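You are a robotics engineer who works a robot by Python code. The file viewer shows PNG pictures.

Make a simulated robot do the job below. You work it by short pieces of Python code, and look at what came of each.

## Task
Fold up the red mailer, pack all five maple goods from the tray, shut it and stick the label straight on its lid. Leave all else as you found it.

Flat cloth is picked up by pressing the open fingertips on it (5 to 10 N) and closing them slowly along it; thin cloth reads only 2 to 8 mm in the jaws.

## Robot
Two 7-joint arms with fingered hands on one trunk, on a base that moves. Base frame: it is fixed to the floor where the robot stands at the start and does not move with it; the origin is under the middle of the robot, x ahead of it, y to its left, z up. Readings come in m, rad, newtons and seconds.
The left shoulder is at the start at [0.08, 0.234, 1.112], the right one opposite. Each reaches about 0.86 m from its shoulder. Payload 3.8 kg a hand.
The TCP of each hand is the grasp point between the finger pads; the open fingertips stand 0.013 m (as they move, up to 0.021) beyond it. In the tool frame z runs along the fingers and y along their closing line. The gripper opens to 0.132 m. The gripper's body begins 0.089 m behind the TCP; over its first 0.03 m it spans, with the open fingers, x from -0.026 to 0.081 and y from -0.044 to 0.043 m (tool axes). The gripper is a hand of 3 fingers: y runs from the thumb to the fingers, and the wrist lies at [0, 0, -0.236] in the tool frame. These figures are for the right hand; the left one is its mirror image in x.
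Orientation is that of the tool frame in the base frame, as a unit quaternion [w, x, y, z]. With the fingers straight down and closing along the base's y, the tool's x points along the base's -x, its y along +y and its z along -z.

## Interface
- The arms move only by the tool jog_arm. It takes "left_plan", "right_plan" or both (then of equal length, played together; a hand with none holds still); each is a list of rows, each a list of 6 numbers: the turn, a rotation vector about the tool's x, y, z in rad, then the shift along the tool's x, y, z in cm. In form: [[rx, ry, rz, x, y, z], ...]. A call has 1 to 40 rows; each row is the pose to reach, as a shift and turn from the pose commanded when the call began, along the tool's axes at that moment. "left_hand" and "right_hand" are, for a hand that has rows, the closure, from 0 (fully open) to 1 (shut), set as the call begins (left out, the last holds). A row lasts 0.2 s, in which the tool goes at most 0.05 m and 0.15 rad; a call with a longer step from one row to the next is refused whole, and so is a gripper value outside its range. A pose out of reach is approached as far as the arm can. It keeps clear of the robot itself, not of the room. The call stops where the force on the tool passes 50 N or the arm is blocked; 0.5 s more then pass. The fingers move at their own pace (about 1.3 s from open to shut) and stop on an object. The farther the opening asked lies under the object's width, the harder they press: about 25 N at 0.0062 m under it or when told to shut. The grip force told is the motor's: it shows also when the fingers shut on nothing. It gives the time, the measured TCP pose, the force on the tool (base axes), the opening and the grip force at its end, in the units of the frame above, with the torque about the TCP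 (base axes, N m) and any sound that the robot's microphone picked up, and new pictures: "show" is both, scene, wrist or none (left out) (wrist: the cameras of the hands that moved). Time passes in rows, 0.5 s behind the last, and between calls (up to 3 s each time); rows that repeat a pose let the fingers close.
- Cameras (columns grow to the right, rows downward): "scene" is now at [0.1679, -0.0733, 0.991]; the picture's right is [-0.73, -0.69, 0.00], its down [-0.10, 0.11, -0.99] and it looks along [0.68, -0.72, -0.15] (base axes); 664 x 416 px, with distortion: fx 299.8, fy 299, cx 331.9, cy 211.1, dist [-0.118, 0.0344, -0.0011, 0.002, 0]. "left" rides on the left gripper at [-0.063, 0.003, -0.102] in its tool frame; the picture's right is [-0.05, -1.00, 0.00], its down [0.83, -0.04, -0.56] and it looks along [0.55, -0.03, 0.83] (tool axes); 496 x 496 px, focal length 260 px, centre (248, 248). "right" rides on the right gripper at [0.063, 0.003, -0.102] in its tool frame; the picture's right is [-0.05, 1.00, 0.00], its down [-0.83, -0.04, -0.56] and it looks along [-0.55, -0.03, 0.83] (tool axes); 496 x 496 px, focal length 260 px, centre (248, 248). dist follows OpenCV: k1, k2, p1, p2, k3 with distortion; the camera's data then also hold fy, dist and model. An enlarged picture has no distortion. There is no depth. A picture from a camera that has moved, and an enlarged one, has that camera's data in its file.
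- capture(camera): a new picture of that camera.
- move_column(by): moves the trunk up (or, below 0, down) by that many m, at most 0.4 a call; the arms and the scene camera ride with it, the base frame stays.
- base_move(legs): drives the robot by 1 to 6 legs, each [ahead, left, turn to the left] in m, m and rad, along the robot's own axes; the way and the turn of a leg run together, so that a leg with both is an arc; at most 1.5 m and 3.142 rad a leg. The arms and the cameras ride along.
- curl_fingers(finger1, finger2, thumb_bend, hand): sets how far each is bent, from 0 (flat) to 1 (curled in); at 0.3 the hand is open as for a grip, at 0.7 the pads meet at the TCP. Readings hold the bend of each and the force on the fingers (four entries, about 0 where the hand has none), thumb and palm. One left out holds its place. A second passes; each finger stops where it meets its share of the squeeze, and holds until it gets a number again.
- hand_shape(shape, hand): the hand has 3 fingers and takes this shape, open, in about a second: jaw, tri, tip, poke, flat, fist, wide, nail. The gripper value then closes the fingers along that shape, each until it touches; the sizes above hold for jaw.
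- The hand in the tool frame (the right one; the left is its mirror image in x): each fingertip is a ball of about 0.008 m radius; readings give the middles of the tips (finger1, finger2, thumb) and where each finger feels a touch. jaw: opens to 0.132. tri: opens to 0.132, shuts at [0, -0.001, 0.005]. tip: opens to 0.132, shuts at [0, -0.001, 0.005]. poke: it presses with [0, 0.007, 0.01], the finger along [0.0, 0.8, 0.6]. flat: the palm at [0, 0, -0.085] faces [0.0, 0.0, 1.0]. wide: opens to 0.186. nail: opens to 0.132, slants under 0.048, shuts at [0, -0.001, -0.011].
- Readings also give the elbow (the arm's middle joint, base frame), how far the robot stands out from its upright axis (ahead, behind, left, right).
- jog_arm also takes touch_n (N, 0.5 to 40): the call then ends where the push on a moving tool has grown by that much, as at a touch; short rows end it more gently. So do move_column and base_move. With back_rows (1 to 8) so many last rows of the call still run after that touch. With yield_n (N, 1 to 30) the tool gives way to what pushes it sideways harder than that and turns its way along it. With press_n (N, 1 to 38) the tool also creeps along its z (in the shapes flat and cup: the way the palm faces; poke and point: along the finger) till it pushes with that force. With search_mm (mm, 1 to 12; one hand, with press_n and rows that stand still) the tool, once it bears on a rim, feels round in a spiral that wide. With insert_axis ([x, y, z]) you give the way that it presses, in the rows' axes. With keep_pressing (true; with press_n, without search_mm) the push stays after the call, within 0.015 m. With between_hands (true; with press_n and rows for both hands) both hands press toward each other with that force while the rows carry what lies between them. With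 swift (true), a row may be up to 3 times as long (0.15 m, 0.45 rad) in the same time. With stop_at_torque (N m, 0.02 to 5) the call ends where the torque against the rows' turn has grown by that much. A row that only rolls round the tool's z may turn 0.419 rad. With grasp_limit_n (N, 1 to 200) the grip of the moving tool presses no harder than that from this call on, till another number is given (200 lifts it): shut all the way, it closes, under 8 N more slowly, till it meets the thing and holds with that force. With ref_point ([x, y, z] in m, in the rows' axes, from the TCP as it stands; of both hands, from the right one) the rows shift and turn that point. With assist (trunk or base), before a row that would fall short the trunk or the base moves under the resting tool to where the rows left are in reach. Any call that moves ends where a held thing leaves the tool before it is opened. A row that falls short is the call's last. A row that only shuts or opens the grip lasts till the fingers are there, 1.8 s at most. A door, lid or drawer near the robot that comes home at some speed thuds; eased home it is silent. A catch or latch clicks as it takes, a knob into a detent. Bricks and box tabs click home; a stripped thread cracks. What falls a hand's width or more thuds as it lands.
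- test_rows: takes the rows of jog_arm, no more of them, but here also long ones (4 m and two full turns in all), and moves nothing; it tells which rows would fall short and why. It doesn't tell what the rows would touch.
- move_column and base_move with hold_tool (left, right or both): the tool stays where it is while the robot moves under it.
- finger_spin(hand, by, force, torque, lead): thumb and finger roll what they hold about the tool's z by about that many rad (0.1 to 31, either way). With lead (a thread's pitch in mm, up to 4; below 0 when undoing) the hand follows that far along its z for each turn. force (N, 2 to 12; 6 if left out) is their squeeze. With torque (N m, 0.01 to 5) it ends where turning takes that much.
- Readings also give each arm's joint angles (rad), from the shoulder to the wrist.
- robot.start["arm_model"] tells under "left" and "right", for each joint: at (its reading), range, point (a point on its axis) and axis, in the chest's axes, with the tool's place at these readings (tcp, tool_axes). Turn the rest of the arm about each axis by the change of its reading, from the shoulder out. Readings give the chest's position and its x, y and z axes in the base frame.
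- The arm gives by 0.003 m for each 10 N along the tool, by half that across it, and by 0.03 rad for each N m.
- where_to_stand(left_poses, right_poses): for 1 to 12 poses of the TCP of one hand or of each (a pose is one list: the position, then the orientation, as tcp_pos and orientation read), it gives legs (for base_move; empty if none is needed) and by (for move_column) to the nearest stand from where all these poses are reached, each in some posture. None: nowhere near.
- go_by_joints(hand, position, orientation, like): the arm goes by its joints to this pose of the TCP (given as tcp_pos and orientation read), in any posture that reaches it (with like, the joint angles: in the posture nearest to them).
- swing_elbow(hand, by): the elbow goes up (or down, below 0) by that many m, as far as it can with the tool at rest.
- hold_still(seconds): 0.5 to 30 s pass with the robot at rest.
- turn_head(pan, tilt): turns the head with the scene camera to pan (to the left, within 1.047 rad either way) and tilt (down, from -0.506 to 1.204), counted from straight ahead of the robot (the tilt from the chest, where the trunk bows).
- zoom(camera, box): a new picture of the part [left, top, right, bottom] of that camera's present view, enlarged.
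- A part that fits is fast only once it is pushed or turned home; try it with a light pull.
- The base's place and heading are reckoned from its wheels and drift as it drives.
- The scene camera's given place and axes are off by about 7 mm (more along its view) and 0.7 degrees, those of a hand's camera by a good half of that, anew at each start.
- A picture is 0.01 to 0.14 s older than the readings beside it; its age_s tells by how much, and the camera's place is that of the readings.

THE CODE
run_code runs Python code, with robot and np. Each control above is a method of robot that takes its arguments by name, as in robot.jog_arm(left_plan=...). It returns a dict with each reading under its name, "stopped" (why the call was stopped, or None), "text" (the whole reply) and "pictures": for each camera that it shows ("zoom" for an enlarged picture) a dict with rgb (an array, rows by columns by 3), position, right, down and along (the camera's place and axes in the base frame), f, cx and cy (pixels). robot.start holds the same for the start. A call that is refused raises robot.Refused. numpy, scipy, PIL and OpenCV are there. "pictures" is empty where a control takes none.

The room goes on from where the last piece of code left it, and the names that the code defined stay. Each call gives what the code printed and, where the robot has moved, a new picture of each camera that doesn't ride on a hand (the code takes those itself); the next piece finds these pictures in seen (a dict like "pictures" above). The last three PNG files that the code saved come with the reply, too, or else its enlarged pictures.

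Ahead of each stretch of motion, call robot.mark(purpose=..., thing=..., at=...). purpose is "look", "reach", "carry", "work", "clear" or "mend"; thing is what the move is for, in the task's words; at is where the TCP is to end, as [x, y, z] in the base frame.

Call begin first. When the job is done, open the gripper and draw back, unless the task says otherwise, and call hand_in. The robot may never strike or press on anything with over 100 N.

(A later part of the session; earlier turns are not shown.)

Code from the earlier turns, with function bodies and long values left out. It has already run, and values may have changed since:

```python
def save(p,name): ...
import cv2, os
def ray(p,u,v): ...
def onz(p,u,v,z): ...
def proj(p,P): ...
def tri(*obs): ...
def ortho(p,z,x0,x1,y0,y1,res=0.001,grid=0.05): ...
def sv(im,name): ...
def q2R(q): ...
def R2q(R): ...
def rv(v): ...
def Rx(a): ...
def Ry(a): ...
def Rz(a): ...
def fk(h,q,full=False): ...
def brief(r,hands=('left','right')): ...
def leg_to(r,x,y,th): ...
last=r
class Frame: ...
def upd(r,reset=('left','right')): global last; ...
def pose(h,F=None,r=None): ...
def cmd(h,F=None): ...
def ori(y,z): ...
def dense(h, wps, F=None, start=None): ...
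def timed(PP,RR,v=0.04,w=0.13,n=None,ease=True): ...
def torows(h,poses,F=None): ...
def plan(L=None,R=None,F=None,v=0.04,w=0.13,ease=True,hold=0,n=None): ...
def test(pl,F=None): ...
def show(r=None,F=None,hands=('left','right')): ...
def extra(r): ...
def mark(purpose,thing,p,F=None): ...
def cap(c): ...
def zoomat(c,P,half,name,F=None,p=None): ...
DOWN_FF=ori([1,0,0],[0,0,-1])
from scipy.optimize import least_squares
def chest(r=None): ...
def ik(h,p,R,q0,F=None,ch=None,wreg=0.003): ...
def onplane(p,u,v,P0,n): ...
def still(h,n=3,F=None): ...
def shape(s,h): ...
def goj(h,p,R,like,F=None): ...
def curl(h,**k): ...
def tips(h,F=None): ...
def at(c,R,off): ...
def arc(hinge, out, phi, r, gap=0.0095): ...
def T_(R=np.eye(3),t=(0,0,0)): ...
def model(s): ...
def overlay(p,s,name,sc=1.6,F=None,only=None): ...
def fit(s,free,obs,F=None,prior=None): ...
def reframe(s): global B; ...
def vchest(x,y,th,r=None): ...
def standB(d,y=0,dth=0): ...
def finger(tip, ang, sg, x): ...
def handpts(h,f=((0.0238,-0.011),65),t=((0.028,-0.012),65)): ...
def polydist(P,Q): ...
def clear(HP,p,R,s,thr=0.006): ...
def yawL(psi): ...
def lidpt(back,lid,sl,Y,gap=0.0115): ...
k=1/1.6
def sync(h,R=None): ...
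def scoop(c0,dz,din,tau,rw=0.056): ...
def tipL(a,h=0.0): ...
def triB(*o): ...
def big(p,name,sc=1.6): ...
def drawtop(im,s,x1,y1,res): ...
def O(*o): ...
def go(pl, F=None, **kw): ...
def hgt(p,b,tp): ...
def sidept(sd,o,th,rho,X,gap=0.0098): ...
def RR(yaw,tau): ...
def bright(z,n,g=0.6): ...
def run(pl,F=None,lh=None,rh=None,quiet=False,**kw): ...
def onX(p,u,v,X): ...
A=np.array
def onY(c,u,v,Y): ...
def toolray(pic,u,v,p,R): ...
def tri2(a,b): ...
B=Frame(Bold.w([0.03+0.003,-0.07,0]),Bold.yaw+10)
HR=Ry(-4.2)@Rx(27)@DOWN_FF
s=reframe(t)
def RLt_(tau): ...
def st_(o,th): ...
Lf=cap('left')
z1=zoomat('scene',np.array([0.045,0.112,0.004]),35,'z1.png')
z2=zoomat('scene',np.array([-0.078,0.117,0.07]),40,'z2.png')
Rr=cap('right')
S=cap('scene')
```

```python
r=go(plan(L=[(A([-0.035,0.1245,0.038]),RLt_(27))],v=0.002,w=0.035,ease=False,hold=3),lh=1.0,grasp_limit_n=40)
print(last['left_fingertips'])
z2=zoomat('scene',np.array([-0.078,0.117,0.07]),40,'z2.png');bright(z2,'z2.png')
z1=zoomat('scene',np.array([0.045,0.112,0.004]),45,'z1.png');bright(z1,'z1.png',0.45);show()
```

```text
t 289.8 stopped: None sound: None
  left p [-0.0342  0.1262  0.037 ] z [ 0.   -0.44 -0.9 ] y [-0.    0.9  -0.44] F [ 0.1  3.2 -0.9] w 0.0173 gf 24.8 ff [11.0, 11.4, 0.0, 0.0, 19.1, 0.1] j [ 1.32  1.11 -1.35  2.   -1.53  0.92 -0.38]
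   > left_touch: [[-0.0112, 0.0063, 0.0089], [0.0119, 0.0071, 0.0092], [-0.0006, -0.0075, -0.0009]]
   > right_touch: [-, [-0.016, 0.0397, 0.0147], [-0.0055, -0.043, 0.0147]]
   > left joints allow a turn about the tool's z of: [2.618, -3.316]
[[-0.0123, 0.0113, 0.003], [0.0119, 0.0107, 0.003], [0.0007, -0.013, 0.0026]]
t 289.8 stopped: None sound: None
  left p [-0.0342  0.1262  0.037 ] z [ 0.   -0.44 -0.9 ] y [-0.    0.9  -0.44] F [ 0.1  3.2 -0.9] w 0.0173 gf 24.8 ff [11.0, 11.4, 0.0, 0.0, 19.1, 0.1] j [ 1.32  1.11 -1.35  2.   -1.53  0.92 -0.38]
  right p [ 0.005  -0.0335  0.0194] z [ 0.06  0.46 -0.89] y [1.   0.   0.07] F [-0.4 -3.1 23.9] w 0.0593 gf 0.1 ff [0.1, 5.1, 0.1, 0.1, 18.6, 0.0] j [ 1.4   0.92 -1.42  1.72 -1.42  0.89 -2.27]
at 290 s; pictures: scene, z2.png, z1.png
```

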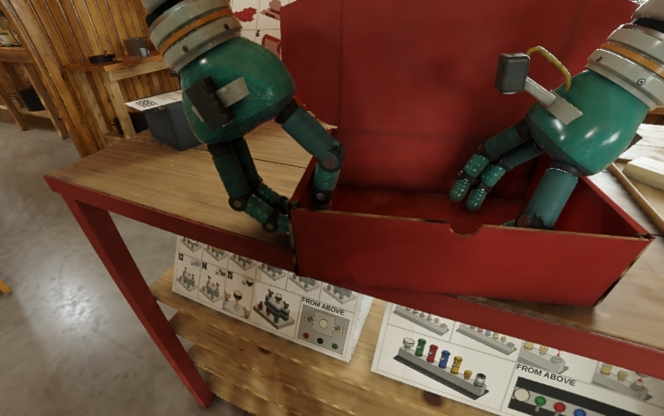

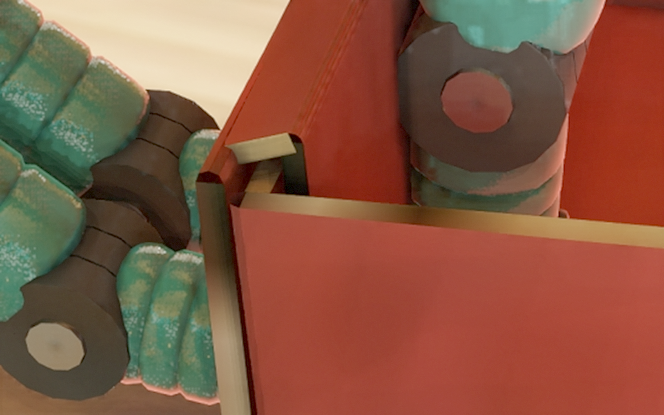

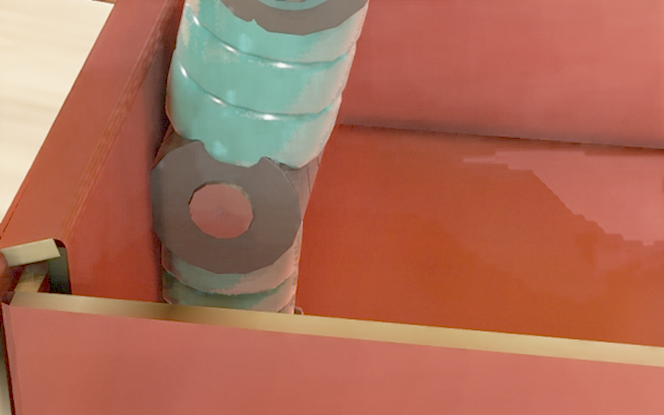

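```python
r=go(plan(L=[(A([-0.035,0.1235,0.035]),RLt_(12)),(A([-0.035,0.1228,0.033]),RLt_(0))],v=0.003,w=0.07,ease=False,hold=2),lh=1.0,grasp_limit_n=6)
print(last['left_fingertips'])
z2=zoomat('scene',np.array([-0.078,0.117,0.07]),40,'z2.png');bright(z2,'z2.png')
z1=zoomat('scene',np.array([0.045,0.112,0.004]),45,'z1.png');bright(z1,'z1.png',0.45)
Lf=cap('left');bright(dict(rgb=cv2.resize(Lf['rgb'],None,fx=1.6,fy=1.6,interpolation=cv2.INTER_CUBIC)),'l.png',0.5)
```

```text
t 291.8 stopped: stopped in row 8 (left hand): the held thing left the tool; the commanded pose is now the measured one sound: None
  left p [-0.0342  0.1241  0.0349] z [-0.   -0.04 -1.  ] y [-0.    1.   -0.04] F [-1.3  4.3  0.3] w 0.0146 gf 6.0 ff [1.8, 2.2, 0.1, 0.0, 0.1, 0.0] j [ 1.56  0.87 -1.48  1.9  -1.6   1.29 -0.14]
   > left_touch: [[-0.011, 0.0051, 0.0044], [0.0126, 0.0052, 0.0047], -]
   > right_touch: [-, [-0.0155, 0.0399, 0.0154], [-0.0048, -0.0431, 0.0134]]
   > left joints allow a turn about the tool's z of: [2.793, -3.142]
   > heard: click, click
   > stopped in row 8 (left hand): the held thing left the tool; the commanded pose is now the measured one
sync left [-0.0002 -0.0009  0.0001]
sync left [-0.0002 -0.0009  0.0001]
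t 292.8 stopped: None sound: None
  left p [-0.0342  0.1237  0.0346] z [ 0. -0. -1.] y [-0.01  1.   -0.  ] F [0.2 5.  1.5] w 0.0127 gf 6.0 ff [2.6, 3.4, 0.0, 0.0, 0.4, 0.0] j [ 1.57  0.85 -1.5   1.88 -1.61  1.32 -0.12]
   > left_touch: [[-0.0113, 0.0051, 0.0051], [0.0118, 0.0053, 0.0052], [-0.0003, -0.0048, 0.0018]]
   > right_touch: [-, [-0.0159, 0.0378, 0.0137], [-0.0048, -0.0435, 0.0124]]
   > left joints allow a turn about the tool's z of: [2.793, -3.142]
[[-0.0125, 0.0119, 0.0052], [0.012, 0.0119, 0.0058], [-0.0005, -0.0135, 0.0007]]
at 293 s; pictures: scene, z2.png, z1.png, l.png
```

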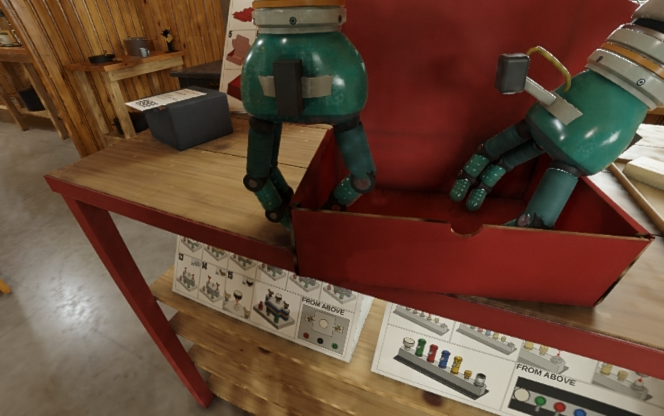

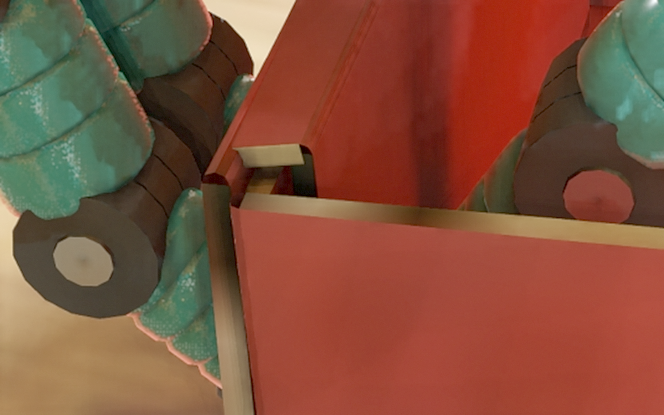

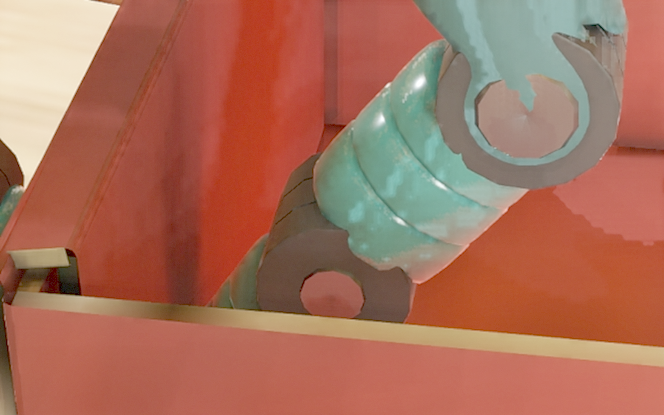

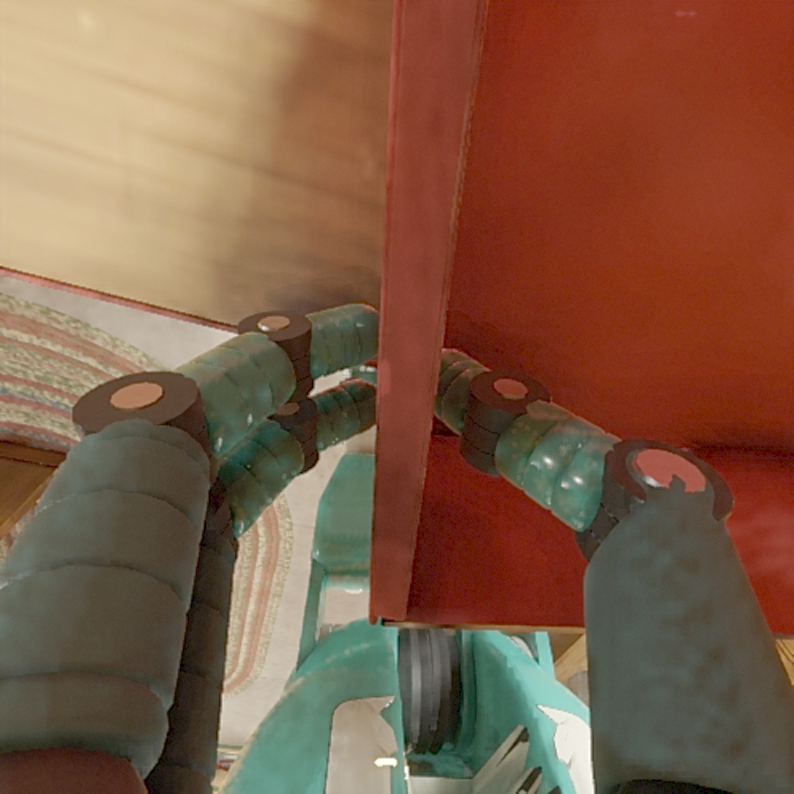

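```python
s.update(oL=90,aL=88,bL=92,eFL=90,eBL=90,front=89,back=89.5)
mark('look','maple goods in the tray',cmd('right')[0])
r=robot.turn_head(pan=-0.75,tilt=0.45);upd(r,())
S=cap('scene');big(S,'s.png'); St=S
print(B.w([0,0,0]),B.yaw,B.l(S['position']),B.l(A([0.83,-0.45,0.861])))
```

```text
[ 0.5153 -0.6213  0.861 ] 7.895915517126047 [-0.2751 -0.021   0.2105] [0.3353 0.1265 0.    ]
at 294 s; pictures: scene, s.png
```

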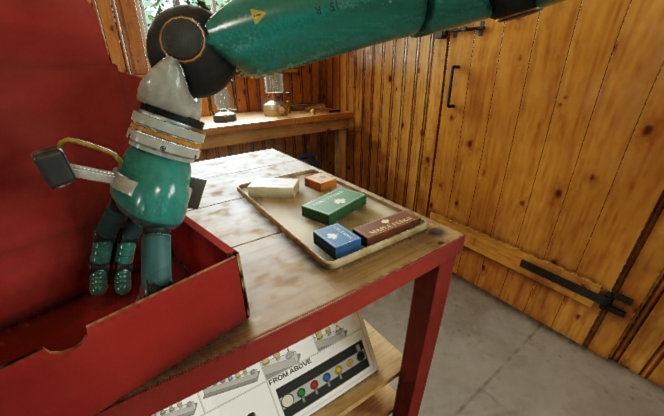

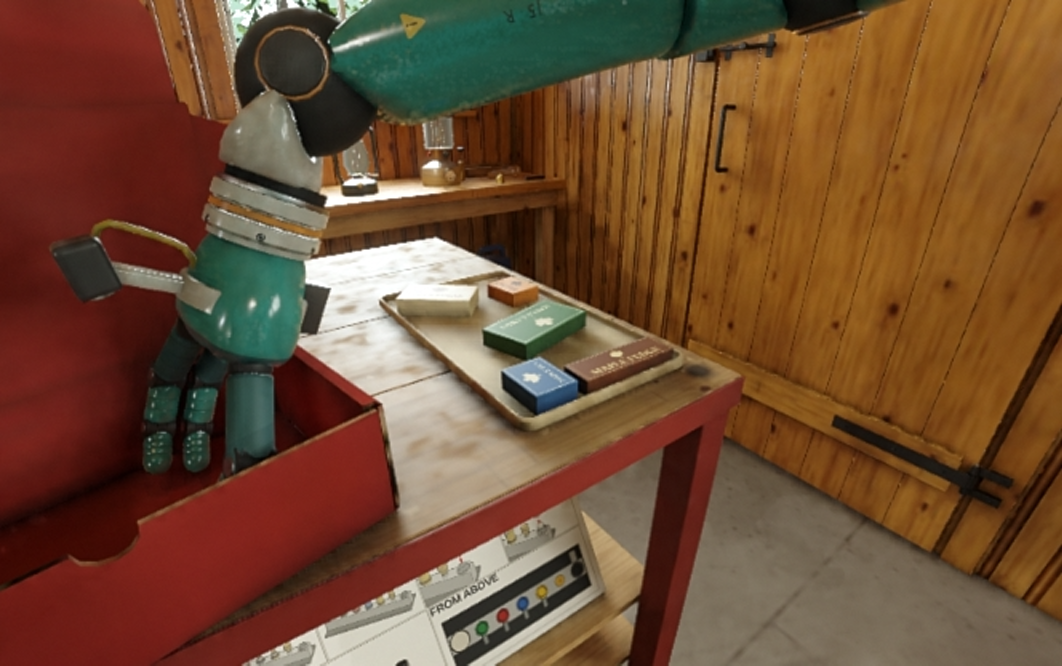

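```python
Zg1=robot.zoom(camera='scene',box=[300,195,440,283])['pictures']['zoom'];save(Zg1,'z1.png')
Zg2=robot.zoom(camera='scene',box=[232,160,372,248])['pictures']['zoom'];save(Zg2,'z2.png')
im=ortho(B.cam(S),0.03,-0.15,0.4,-0.65,-0.15,0.0008); sv(im,'o.png')
```

```text
at 294 s; pictures: z1.png, z2.png, o.png
```

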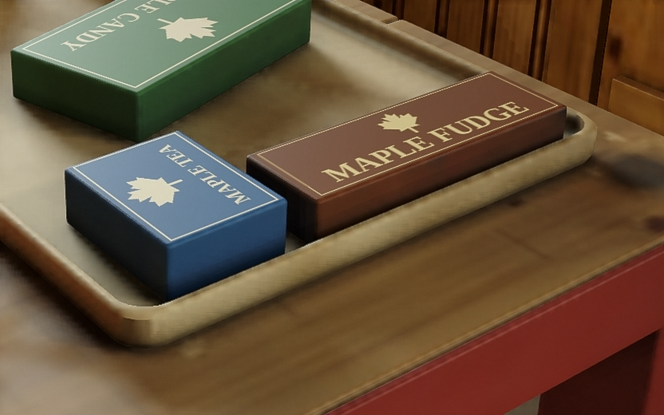

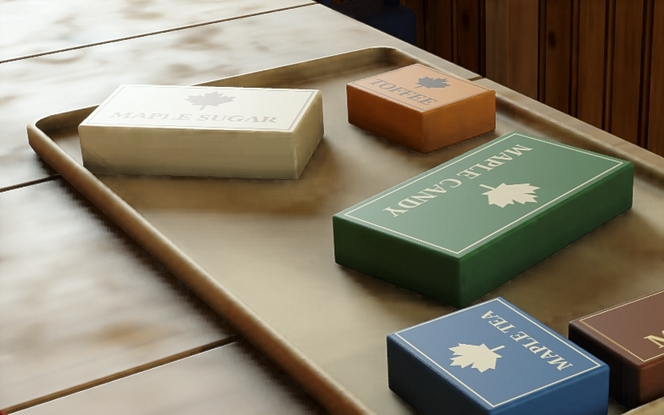

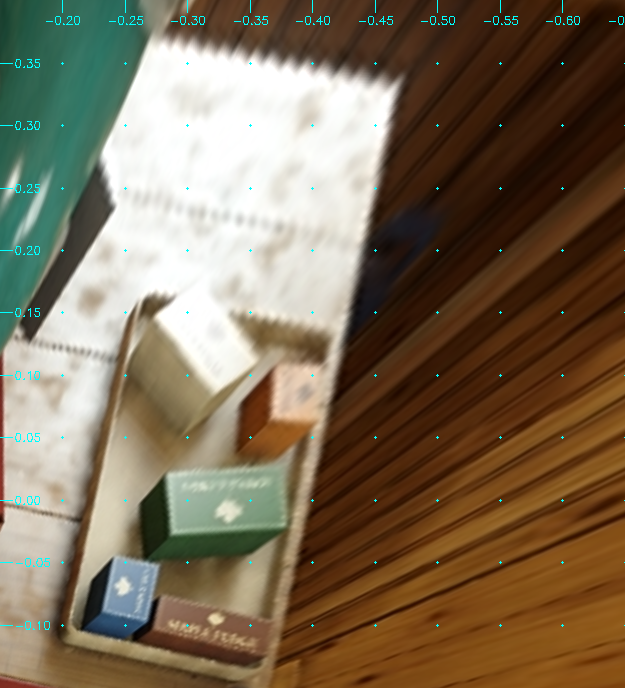

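```python
ZF=0.004
def cub(g):
    x,y,yaw,L,W,H=g[:6]; z0=g[6] if len(g)>6 else ZF
    c=[(L/2,W/2),(L/2,-W/2),(-L/2,-W/2),(-L/2,W/2)]
    return np.array([[x,y,0]+Rz(yaw)@A([a,b,0])+[0,0,z0+h] for h in (H,0) for a,b in c])
def fitcub(obs,g0,F=None,fix=()):
    F=F or B; g0=A(g0,float); free=[i for i in range(len(g0)) if i not in fix]
    def mk(x): g=g0.copy(); g[free]=x; return g
    def f(x):
        C=F.w(cub(mk(x))); e=[]
        for p,i,u,v in obs:
            o,d=ray(p,u,v); X=C[i]-o; e+=list(1000*(X-d*(X@d)))
        return np.array(e)
    o=least_squares(f,g0[free],x_scale=A([.001,.001,1,.001,.001,.001,.001])[free]); return mk(o.x),np.linalg.norm(o.fun.reshape(-1,3),axis=1).round(1)
OB={
'sugar':[(Zg2,0,122,85),(Zg2,1,321,90),(Zg2,2,295,132),(Zg2,3,79,125),(Zg2,6,298,179),(Zg2,7,84,172),(Zg2,5,324,137)],
'toffee':[(Zg2,0,418,63),(Zg2,1,495,92),(Zg2,2,422,113),(Zg2,3,346,83),(Zg2,6,423,153),(Zg2,5,495,130),(Zg2,7,349,122)],
'candy':[(Zg2,1,514,132),(Zg2,2,633,163),(Zg2,3,459,259),(Zg2,0,332,215),(Zg2,7,460,309),(Zg2,6,632,208),(Zg2,4,335,262)],
'tea':[(Zg1,1,177,131),(Zg1,2,286,200),(Zg1,3,165,245),(Zg1,0,65,169),(Zg1,6,285,253),(Zg1,4,67,221)],
'fudge':[(Zg1,1,490,71),(Zg1,2,566,107),(Zg1,3,317,199),(Zg1,0,246,155),(Zg1,7,316,243)]}
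G0={'sugar':(0.13,-0.32,-50,.05,.08,.025),'toffee':(0.09,-0.39,-10,.04,.03,.025),'candy':(0,-0.33,0,.05,.09,.025),'tea':(-0.07,-0.26,-10,.045,.04,.025),'fudge':(-0.1,-0.32,-10,.03,.09,.02)}
G={}
for n in OB: G[n],e=fitcub(OB[n],G0[n]); print(n,G[n].round(4),e)
print('tray',[onz(B.cam(z),u,v,0.018).round(3) for z,u,v in [(Zg2,28,125),(Zg2,385,47),(Zg1,135,322),(Zg1,596,125)]])
print('table corner',onz(B.cam(S),743*k,378*k,0).round(3),onz(B.cam(S),438*k,238*k,0).round(3),onz(B.cam(S),190*k,642*k,0).round(3))
```

```text
sugar [  0.1431  -0.3264 -54.1146   0.0463   0.0828   0.0192] [0.7 0.4 0.4 0.2 0.6 0.6 0.5]
toffee [  0.1018  -0.4042 -95.7438   0.0385   0.0482   0.0168] [0.1 0.3 0.3 0.3 0.3 0.2 0.4]
candy [ 0.0119 -0.3455  3.4576  0.0533  0.0978  0.0171] [0.7 0.4 0.4 0.3 0.3 0.3 0.2]
tea [ -0.0613  -0.2655 -12.4487   0.048    0.0391   0.0168] [0.5 0.1 0.5 0.1 0.5 0.2]
fudge [ -0.089   -0.341  -13.8092   0.0312   0.0989   0.0135] [0.2 0.1 0.5 0.4 0.3]
tray [array([ 0.189, -0.277,  0.018]), array([ 0.157, -0.438,  0.018]), array([-0.094, -0.215,  0.018]), array([-0.129, -0.379,  0.018])]
table corner [-0.175 -0.408  0.   ] [ 0.421 -0.539  0.   ] [-0.081 -0.004  0.   ]
at 294 s; pictures: none, as the robot has not moved
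```

```python
def regoods(Fa,Fb,G):
    out={}
    for n,g in G.items():
        g=g.copy(); g[:2]=Fb.l(Fa.w([g[0],g[1],0]))[:2]; g[2]+=Fa.yaw-Fb.yaw; out[n]=g
    return out
sync('right');sync('left')
mark('clear','red mailer',(0.0,-0.045,0.105))
r=go(plan(R=[(A([0.004,-0.035,0.03]),HR),(A([0.002,-0.04,0.07]),HR),(A([0.0,-0.055,0.112]),Rx(20)@DOWN_FF)],L=[(A([-0.0345,0.1245,0.035]),RLt_(0))],v=0.03),lh=1.0,grasp_limit_n=16)
Bold=B; B=Frame(Bold.w([0.042,0.012,0]),Bold.yaw-4); G=regoods(Bold,B,G)
for n in G: print(n,G[n].round(3))
gc=G['candy']; pc=A([gc[0],gc[1]+0.02,0.125])
pl=plan(L=[(A([-0.0345,0.1245,0.035]),RLt_(0))],R=[(A([-0.035,-0.18,0.13]),Rx(8)@DOWN_FF),(pc,Rz(gc[2])@DOWN_FF)],v=0.035)
test(pl)
mark('carry','red mailer',(-0.0345,0.1245,0.035))
r=go(pl,rh=0.58)
Rr=cap('right');big(Rr,'r.png');Lf=cap('left');overlay(Lf,s,'l.png');S=cap('scene');overlay(S,s,'s.png')
```

```text
sync right [ 0.0001 -0.0006 -0.0019]
sync left [-0.0003 -0.0006 -0.0001]
t 296.7 stopped: None sound: None
  left p [-0.0348  0.1232  0.0343] z [ 0.01 -0.   -1.  ] y [-0.01  1.   -0.  ] F [-0.  -0.2  0.4] w 0.011 gf 15.9 ff [5.3, 6.1, 0.0, 0.1, 11.3, 0.1] j [ 1.57  0.85 -1.5   1.89 -1.61  1.32 -0.12]
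  right p [ 0.0004 -0.0552  0.1119] z [ 0.    0.34 -0.94] y [ 1.   -0.01  0.  ] F [-1.  -0.6  1. ] w 0.0591 gf 0.0 ff [0.1, 0.0, 0.1, 0.1, 0.0, 0.0] j [ 1.58  0.98 -1.36  1.75 -1.29  1.17 -2.18]
   > left_touch: [[-0.0119, 0.0033, 0.0035], [0.0111, 0.003, 0.0054], [0.0005, -0.0058, 0.0019]]
   > left joints allow a turn about the tool's z of: [2.793, -3.142]
   > right joints allow a turn about the tool's z of: [5.934, -0.698]
sugar [  0.124  -0.331 -50.115   0.046   0.083   0.019]
toffee [  0.089  -0.411 -91.744   0.038   0.048   0.017]
candy [-0.005 -0.359  7.458  0.053  0.098  0.017]
tea [-0.084 -0.284 -8.449  0.048  0.039  0.017]
fudge [-0.106 -0.361 -9.809  0.031  0.099  0.013]
9 rows: every row is in reach
left fingertips at the last pose, as now bent (base frame): [[0.524, -0.473, 0.892], [0.5, -0.475, 0.891], [0.513, -0.496, 0.894]]
right fingertips at the last pose, as now bent (base frame): [[0.608, -0.923, 0.981], [0.613, -0.946, 0.981], [0.535, -0.949, 0.982]]
t 299.7 stopped: None sound: None
  left p [-0.035   0.1227  0.034 ] z [ 0. -0. -1.] y [-0.  1. -0.] F [-1.4 -0.1  2.2] w 0.0102 gf 15.8 ff [5.5, 6.8, 0.0, 0.0, 12.6, 0.0] j [ 1.56  0.84 -1.49  1.71 -1.57  1.33 -0.37]
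  right p [-0.0049 -0.338   0.1246] z [-0.  0. -1.] y [ 0.99  0.13 -0.  ] F [-0.5 -0.9 -0.3] w 0.0772 gf 0.0 ff [0.1, 0.0, 0.0, 0.0, 0.1, 0.0] j [ 1.59  1.31 -1.47  1.56 -1.37  1.43 -2.72]
   > left_touch: [[-0.0107, 0.0028, 0.004], [0.0117, 0.0031, 0.0047], [0.0004, -0.0058, 0.0019]]
   > left joints allow a turn about the tool's z of: [2.618, -3.316]
   > right joints allow a turn about the tool's z of: [5.76, -0.175]
at 300 s; pictures: scene, r.png, l.png, s.png
```

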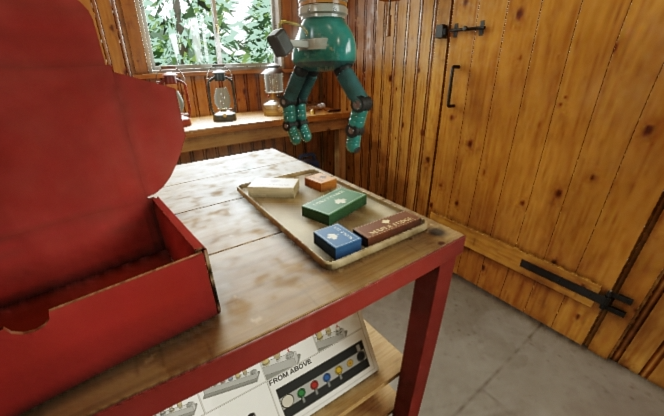

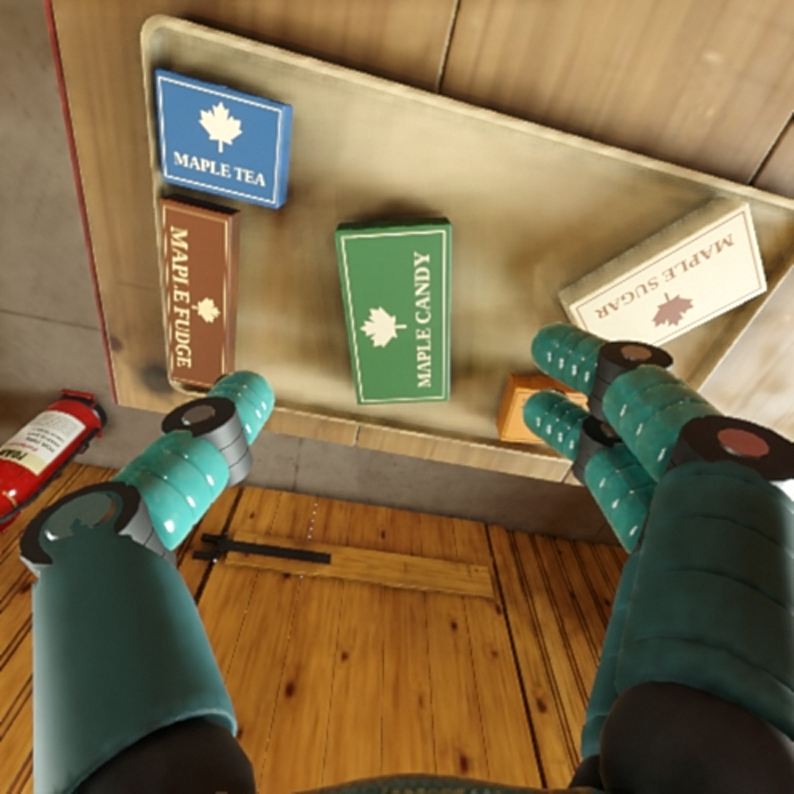

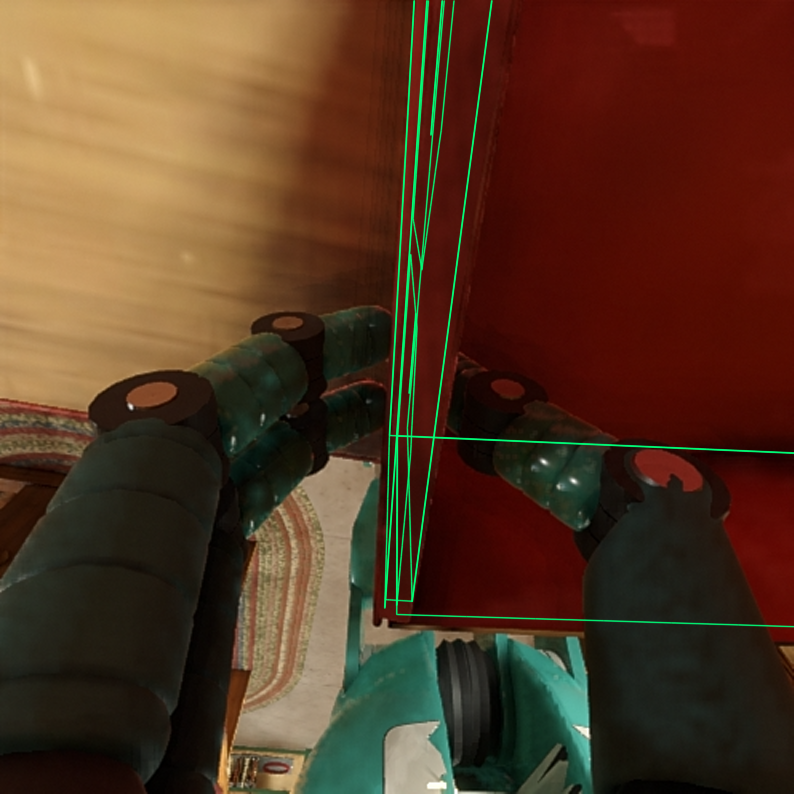

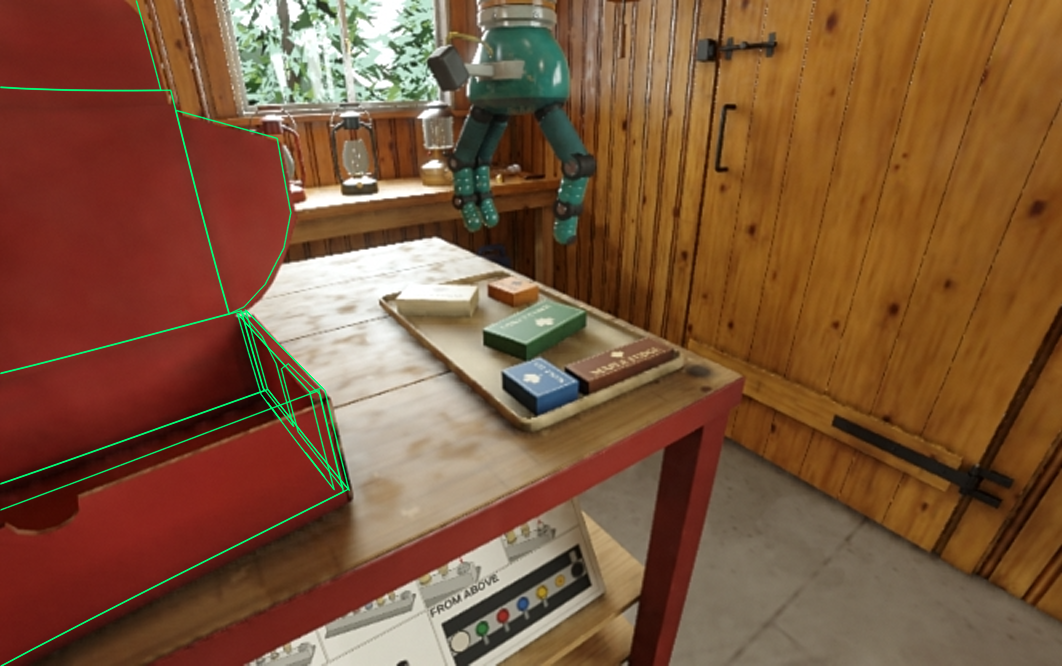

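```python
Rt1=Rr
Zr1=robot.zoom(camera='right',box=[70,0,330,260])['pictures']['zoom'];save(Zr1,'z1.png')
Zr2=robot.zoom(camera='right',box=[296,100,496,300])['pictures']['zoom'];save(Zr2,'z2.png')
Zg3=robot.zoom(camera='scene',box=[312,222,392,272])['pictures']['zoom'];bright(Zg3,'z3.png',0.7)
```

```text
at 300 s; pictures: z1.png, z2.png, z3.png
```

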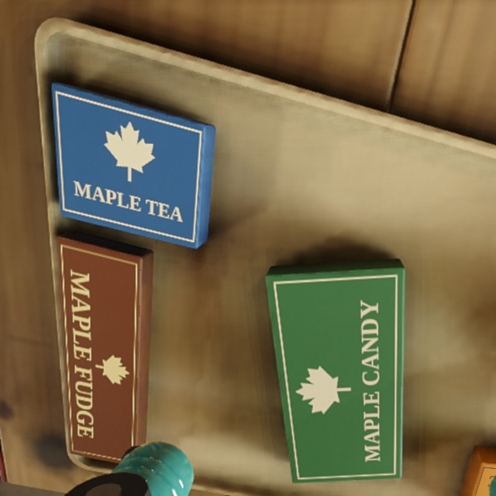

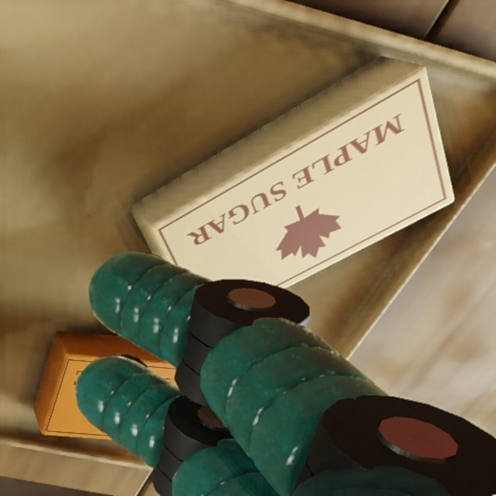

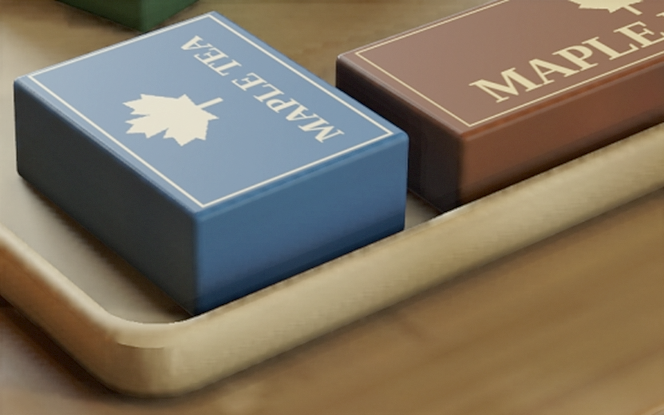

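```python
OR={'candy':[(Zr1,3,265,277),(Zr1,0,405,266),(Zr1,1,403,479),(Zr1,2,291,483),(Zr1,7,270,265),(Zr1,4,402,259)],
'tea':[(Zr1,3,51,83),(Zr1,0,205,125),(Zr1,1,197,249),(Zr1,2,60,216),(Zr1,4,215,127),(Zr1,5,207,243)],
'fudge':[(Zr1,3,57,238),(Zr1,0,143,257),(Zr1,2,70,456)],
'sugar':[(Zr2,0,455,202),(Zr2,3,426,66),(Zr2,2,146,225),(Zr2,6,132,210),(Zr2,7,385,55)],
'toffee':[(Zr2,2,66,352),(Zr2,1,41,435),(Zr2,6,56,333)]}
# index order for the goods whose scene corners were given turned by one
OBc={n:OB[n] for n in OB}
for n in G:
    g,e=fitcub(OBc[n]+OR[n],np.r_[G[n],ZF]); print(n,'both',g.round(4),e.max())
    g2,e=fitcub(OR[n],np.r_[G[n][:6],ZF],fix=(3,4,5,6)); print('   right only',g2.round(4),e.max())
Zb=B.cam(Zg3); Zrb=B.cam(Zr1)
print('rim top from scene',[onz(Zb,u,v,z).round(4) for z in (0.010,0.014) for u,v in [(200,318),(660,135)]])
print('rim outer bottom',[onz(Zb,u,v,0).round(4) for u,v in [(200,385),(660,185)]])
print('rim outer from right',[onz(Zrb,u,v,z).round(4) for z in (0.010,0.014) for u,v in [(35,50),(52,250),(68,455)]])
print('rim inner',[onz(Zrb,u,v,0.012).round(4) for u,v in [(46,55),(110,45),(400,128)]])
```

```text
sugar both [  0.1388  -0.3402 -49.9903   0.0497   0.0861   0.0195  -0.0026] 2.2
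   right only [  0.1333  -0.3384 -50.4233   0.0463   0.0828   0.0192   0.004 ] 2.0
toffee both [  0.0988  -0.4211 -90.2239   0.0398   0.0504   0.0172  -0.0011] 3.2
   right only [  0.0946  -0.4206 -91.7221   0.0385   0.0482   0.0168   0.004 ] 1.1
candy both [-0.0001 -0.3656  7.6664  0.0553  0.1002  0.018   0.0003] 2.9
   right only [-0.0013 -0.3655  7.554   0.0533  0.0978  0.0171  0.004 ] 2.5
tea both [-0.0823 -0.2877 -9.0673  0.0492  0.04    0.0173  0.0022] 2.7
   right only [-0.0829 -0.2891 -8.7003  0.048   0.0391  0.0168  0.004 ] 1.6
fudge both [-0.1062 -0.3633 -9.2556  0.0316  0.1002  0.0144  0.0036] 3.6
   right only [-0.1082 -0.3653 -9.2558  0.0312  0.0989  0.0135  0.004 ] 2.4
rim top from scene [array([-0.1115, -0.2553,  0.01  ]), array([-0.1267, -0.3423,  0.01  ]), array([-0.1155, -0.2513,  0.014 ]), array([-0.1304, -0.3366,  0.014 ])]
rim outer bottom [array([-0.113, -0.254,  0.   ]), array([-0.1266, -0.3439,  0.    ])]
rim outer from right [array([-0.1134, -0.2564,  0.01  ]), array([-0.1229, -0.3195,  0.01  ]), array([-0.1385, -0.4187,  0.01  ]), array([-0.1115, -0.2567,  0.014 ]), array([-0.1208, -0.3187,  0.014 ]), array([-0.1361, -0.4161,  0.014 ])]
rim inner [array([-0.1091, -0.2576,  0.012 ]), array([-0.0873, -0.2534,  0.012 ]), array([ 0.0119, -0.2684,  0.012 ])]
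at 300 s; pictures: none, as the robot has not moved
```

```python
G['candy']=A([-0.001,-0.3655,7.6,0.055,0.100,0.018]);G['sugar']=A([0.1345,-0.3387,-50.2,0.048,0.085,0.0195]);G['toffee']=A([0.0955,-0.4205,-1,0.050,0.040,0.017])
G['tea']=A([-0.0827,-0.2885,-8.9,0.049,0.040,0.017]);G['fudge']=A([-0.1075,-0.3645,-9.3,0.032,0.100,0.0145])
def cw(w): return 1-w/0.186
def RG(yaw): return Rz(yaw)@DOWN_FF
g=G['candy']; pg=A([g[0],g[1],0.0195])
mark('reach','maple candy',pg)
ELp=Rx(-60)@DOWN_FF
pl=plan(R=[(pg+[0,0.004,0.06],RG(g[2])),(pg+[0,0,0.025],RG(g[2])),(pg,RG(g[2]))],L=[(A([-0.0345,0.123,0.045]),RLt_(0)),(A([-0.036,0.124,0.10]),RLt_(5)),(A([-0.036,0.15,0.135]),Rz(-12)@RLt_(18))],v=0.02)
test(pl)
r=go(pl,lh=cw(0.04),grasp_limit_n=200)
Rr=cap('right');big(Rr,'r.png')
```

```text
7 rows: every row is in reach
left fingertips at the last pose, as now bent (base frame): [[0.522, -0.453, 0.989], [0.498, -0.449, 0.988], [0.507, -0.47, 0.998]]
right fingertips at the last pose, as now bent (base frame): [[0.623, -0.947, 0.875], [0.627, -0.971, 0.875], [0.532, -0.978, 0.876]]
t 301.6 stopped: None sound: None
  left p [-0.0364  0.1483  0.1355] z [-0.06 -0.31 -0.95] y [ 0.2   0.93 -0.31] F [ 0.2 -0.6  0.3] w 0.0415 gf 0.1 ff [0.0, 0.1, 0.1, 0.1, 0.0, 0.0] j [ 1.52  1.1  -1.25  1.74 -1.26  1.32 -0.83]
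  right p [-0.0009 -0.3643  0.0206] z [-0.01 -0.   -1.  ] y [ 0.99  0.13 -0.01] F [0.2 0.1 0.3] w 0.0772 gf 0.0 ff [0.0, 0.1, 0.0, 0.0, 0.1, 0.0] j [ 1.4   1.25 -1.5   1.48 -1.45  1.24 -2.79]
   > left joints allow a turn about the tool's z of: [2.094, -4.538]
   > right joints allow a turn about the tool's z of: [5.76, -0.175]
at 302 s; pictures: scene, r.png
```

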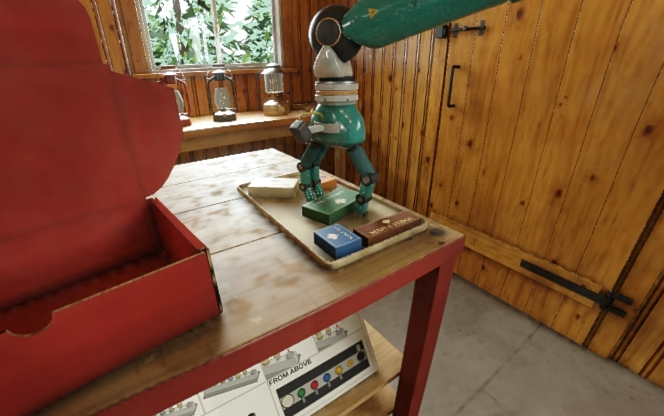

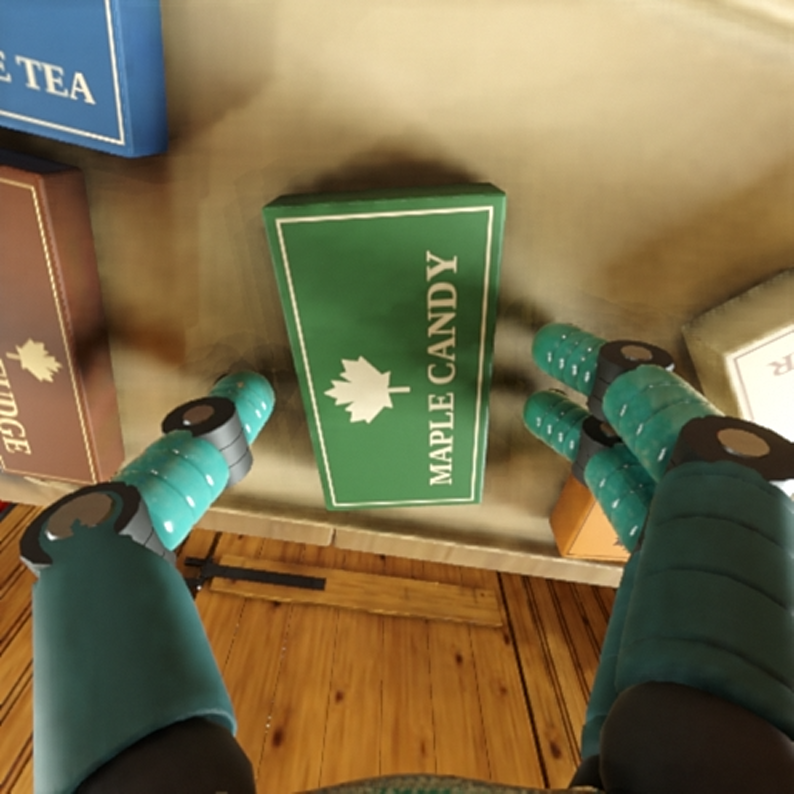

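```python
C=[onz(B.cam(Rr),u*k,v*k,0.021) for u,v in [(263,208),(506,192),(482,503),(328,509)]]; print(np.round(C,4),np.mean(C,0))
r=go(plan(R=[(pg,RG(g[2]))],hold=2),rh=1.0,grasp_limit_n=10)
pp=A([0,0.0445,0.021])
mark('carry','maple candy',pp)
pl=plan(R=[(pg+[0,0,0.04],RG(g[2])),(A([-0.008,-0.30,0.11]),RG(5)),(A([-0.015,-0.15,0.13]),RG(1)),(A([-0.008,0.02,0.125]),RG(0)),(A([-0.002,0.0445,0.085]),RG(0))],L=[(A([-0.025,0.22,0.17]),Rz(-50)@RLt_(20)),(A([-0.01,0.29,0.19]),ELp)],v=0.045,w=0.14)
test(pl)
r=go(pl)
r=robot.turn_head(pan=-0.2,tilt=0.5);upd(r,())
Rr=cap('right');overlay(Rr,s,'r.png',only=['base','front','back','aL','aR']);S=cap('scene');overlay(S,s,'s.png')
```

```text
[[-0.0355 -0.3198  0.021 ]
 [ 0.0188 -0.3122  0.021 ]
 [ 0.0327 -0.4116  0.021 ]
 [-0.0221 -0.4193  0.021 ]] [-0.0015 -0.3657  0.021 ]
t 303.7 stopped: None sound: None
  right p [-0.0009 -0.3643  0.0208] z [-0.  0. -1.] y [ 0.99  0.13 -0.  ] F [-0.7 -1.2  1.2] w 0.0508 gf 10.0 ff [4.6, 4.9, 0.0, 0.0, 9.5, 0.1] j [ 1.4   1.25 -1.5   1.48 -1.45  1.24 -2.79]
   > right_touch: [[0.0106, 0.0268, 0.005], [-0.0129, 0.0267, 0.0052], [0.0001, -0.0273, 0.0041]]
   > right joints allow a turn about the tool's z of: [5.76, -0.175]
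15 rows: every row is in reach
left fingertips at the last pose, as now bent (base frame): [[0.554, -0.325, 1.059], [0.553, -0.313, 1.038], [0.496, -0.322, 1.049]]
right fingertips at the last pose, as now bent (base frame): [[0.582, -0.545, 0.941], [0.584, -0.569, 0.941], [0.516, -0.562, 0.942]]
t 307.2 stopped: None sound: None
  left p [-0.0113  0.2892  0.19  ] z [ 0.   -0.86 -0.5 ] y [ 1.   -0.    0.01] F [0.1 0.7 0.1] w 0.0415 gf 0.0 ff [0.0, 0.0, 0.0, 0.0, 0.0, 0.0] j [ 0.96  1.35 -0.75  1.38 -0.61  1.37 -3.01]
  right p [-0.0008  0.0461  0.0866] z [-0.  0. -1.] y [ 1.  0. -0.] F [-0.3 -0.5 -1.1] w 0.0502 gf 10.1 ff [4.5, 4.7, 0.0, 0.0, 9.3, 0.0] j [ 1.77  0.41 -1.48  1.23 -1.41  1.42 -2.  ]
   > right_touch: [[0.0111, 0.0271, 0.005], [-0.0117, 0.0267, 0.0044], [0.0003, -0.0277, 0.0031]]
   > left joints allow a turn about the tool's z of: [0.0, -6.283]
   > right joints allow a turn about the tool's z of: [5.585, -0.873]
at 309 s; pictures: scene, r.png, s.png
```

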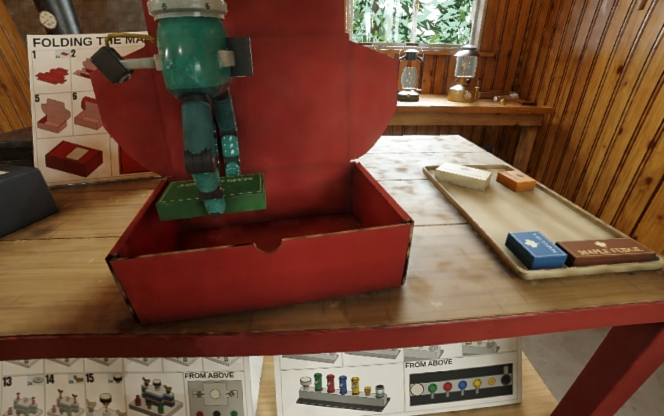

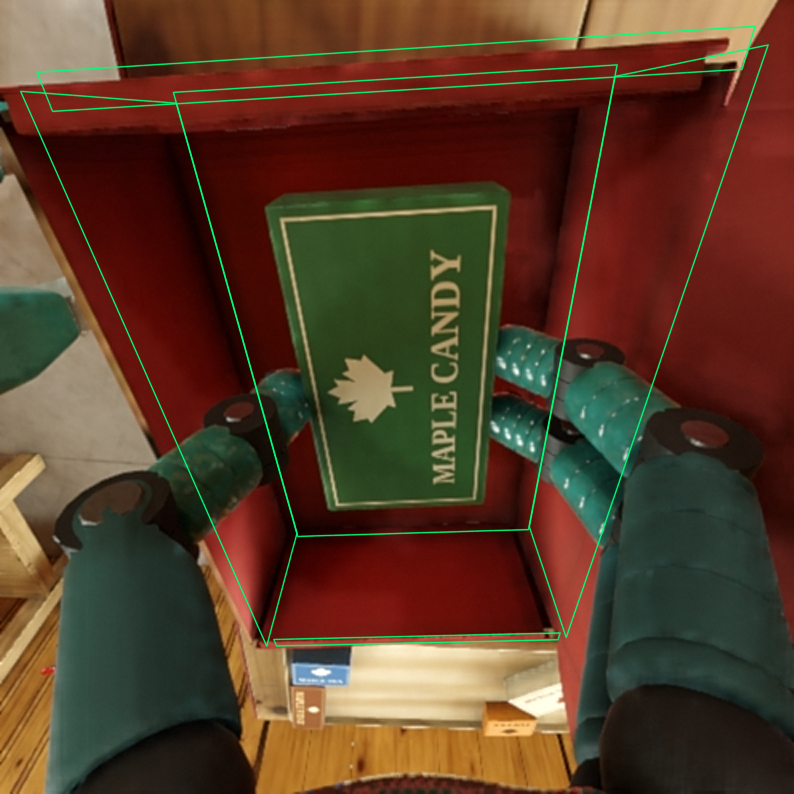

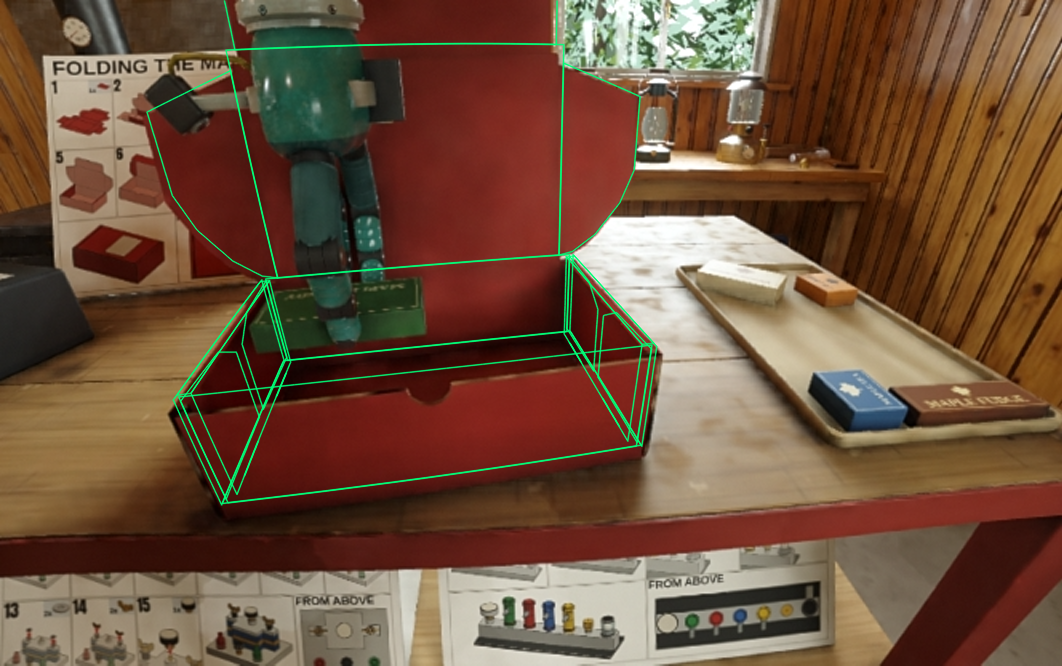

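```python
def fitpts(obs,x0=(0,0,0)):
    def f(x):
        e=[]
        for p,P,u,v in obs:
            o,d=ray(p,u*k,v*k); X=B.w(Rz(x[2])@A(P)+[x[0],x[1],0])-o; e+=list(1000*(X-d*(X@d)))
        return np.array(e)
    o=least_squares(f,x0,x_scale=[.001,.001,1]); print(o.x.round(4),np.linalg.norm(o.fun.reshape(-1,3),axis=1).round(1)); return dict(s,x=o.x[0],y=o.x[1],yaw=o.x[2])
oR_=[(Rr,(-0.076,0.113,0.078),20,137),(Rr,(0.076,0.113,0.078),698,92),(Rr,(0.080,0.127,0.076),727,40),(Rr,(-0.080,-0.124,0.077),256,646),(Rr,(0.079,-0.121,0.077),556,630)]
oS_=[(S,(-0.081,0.127,0),222,522),(S,(-0.081,-0.127,0),645,457),(S,(-0.081,0.127,0.076),169,414),(S,(-0.081,-0.127,0.076),662,352),(S,(0.079,-0.124,0.078),572,256),(S,(0.079,0.124,0.078),264,279)]
fitpts(oR_);fitpts(oS_);t=fitpts(oR_+oS_)
overlay(Rr,t,'r.png',only=['base','front','back','aL','aR'])
```

```text
[-0.0072 -0.0009  0.4926] [0.8 1.2 5.2 2.6 5.4]
[-0.0055 -0.0008  0.2659] [4.2 4.  4.8 3.9 3.9 4.3]
[-0.0065 -0.0009  0.4005] [0.7 1.9 5.2 2.7 5.3 3.9 4.3 4.4 4.2 3.8 4.8]
at 309 s; pictures: r.png
```

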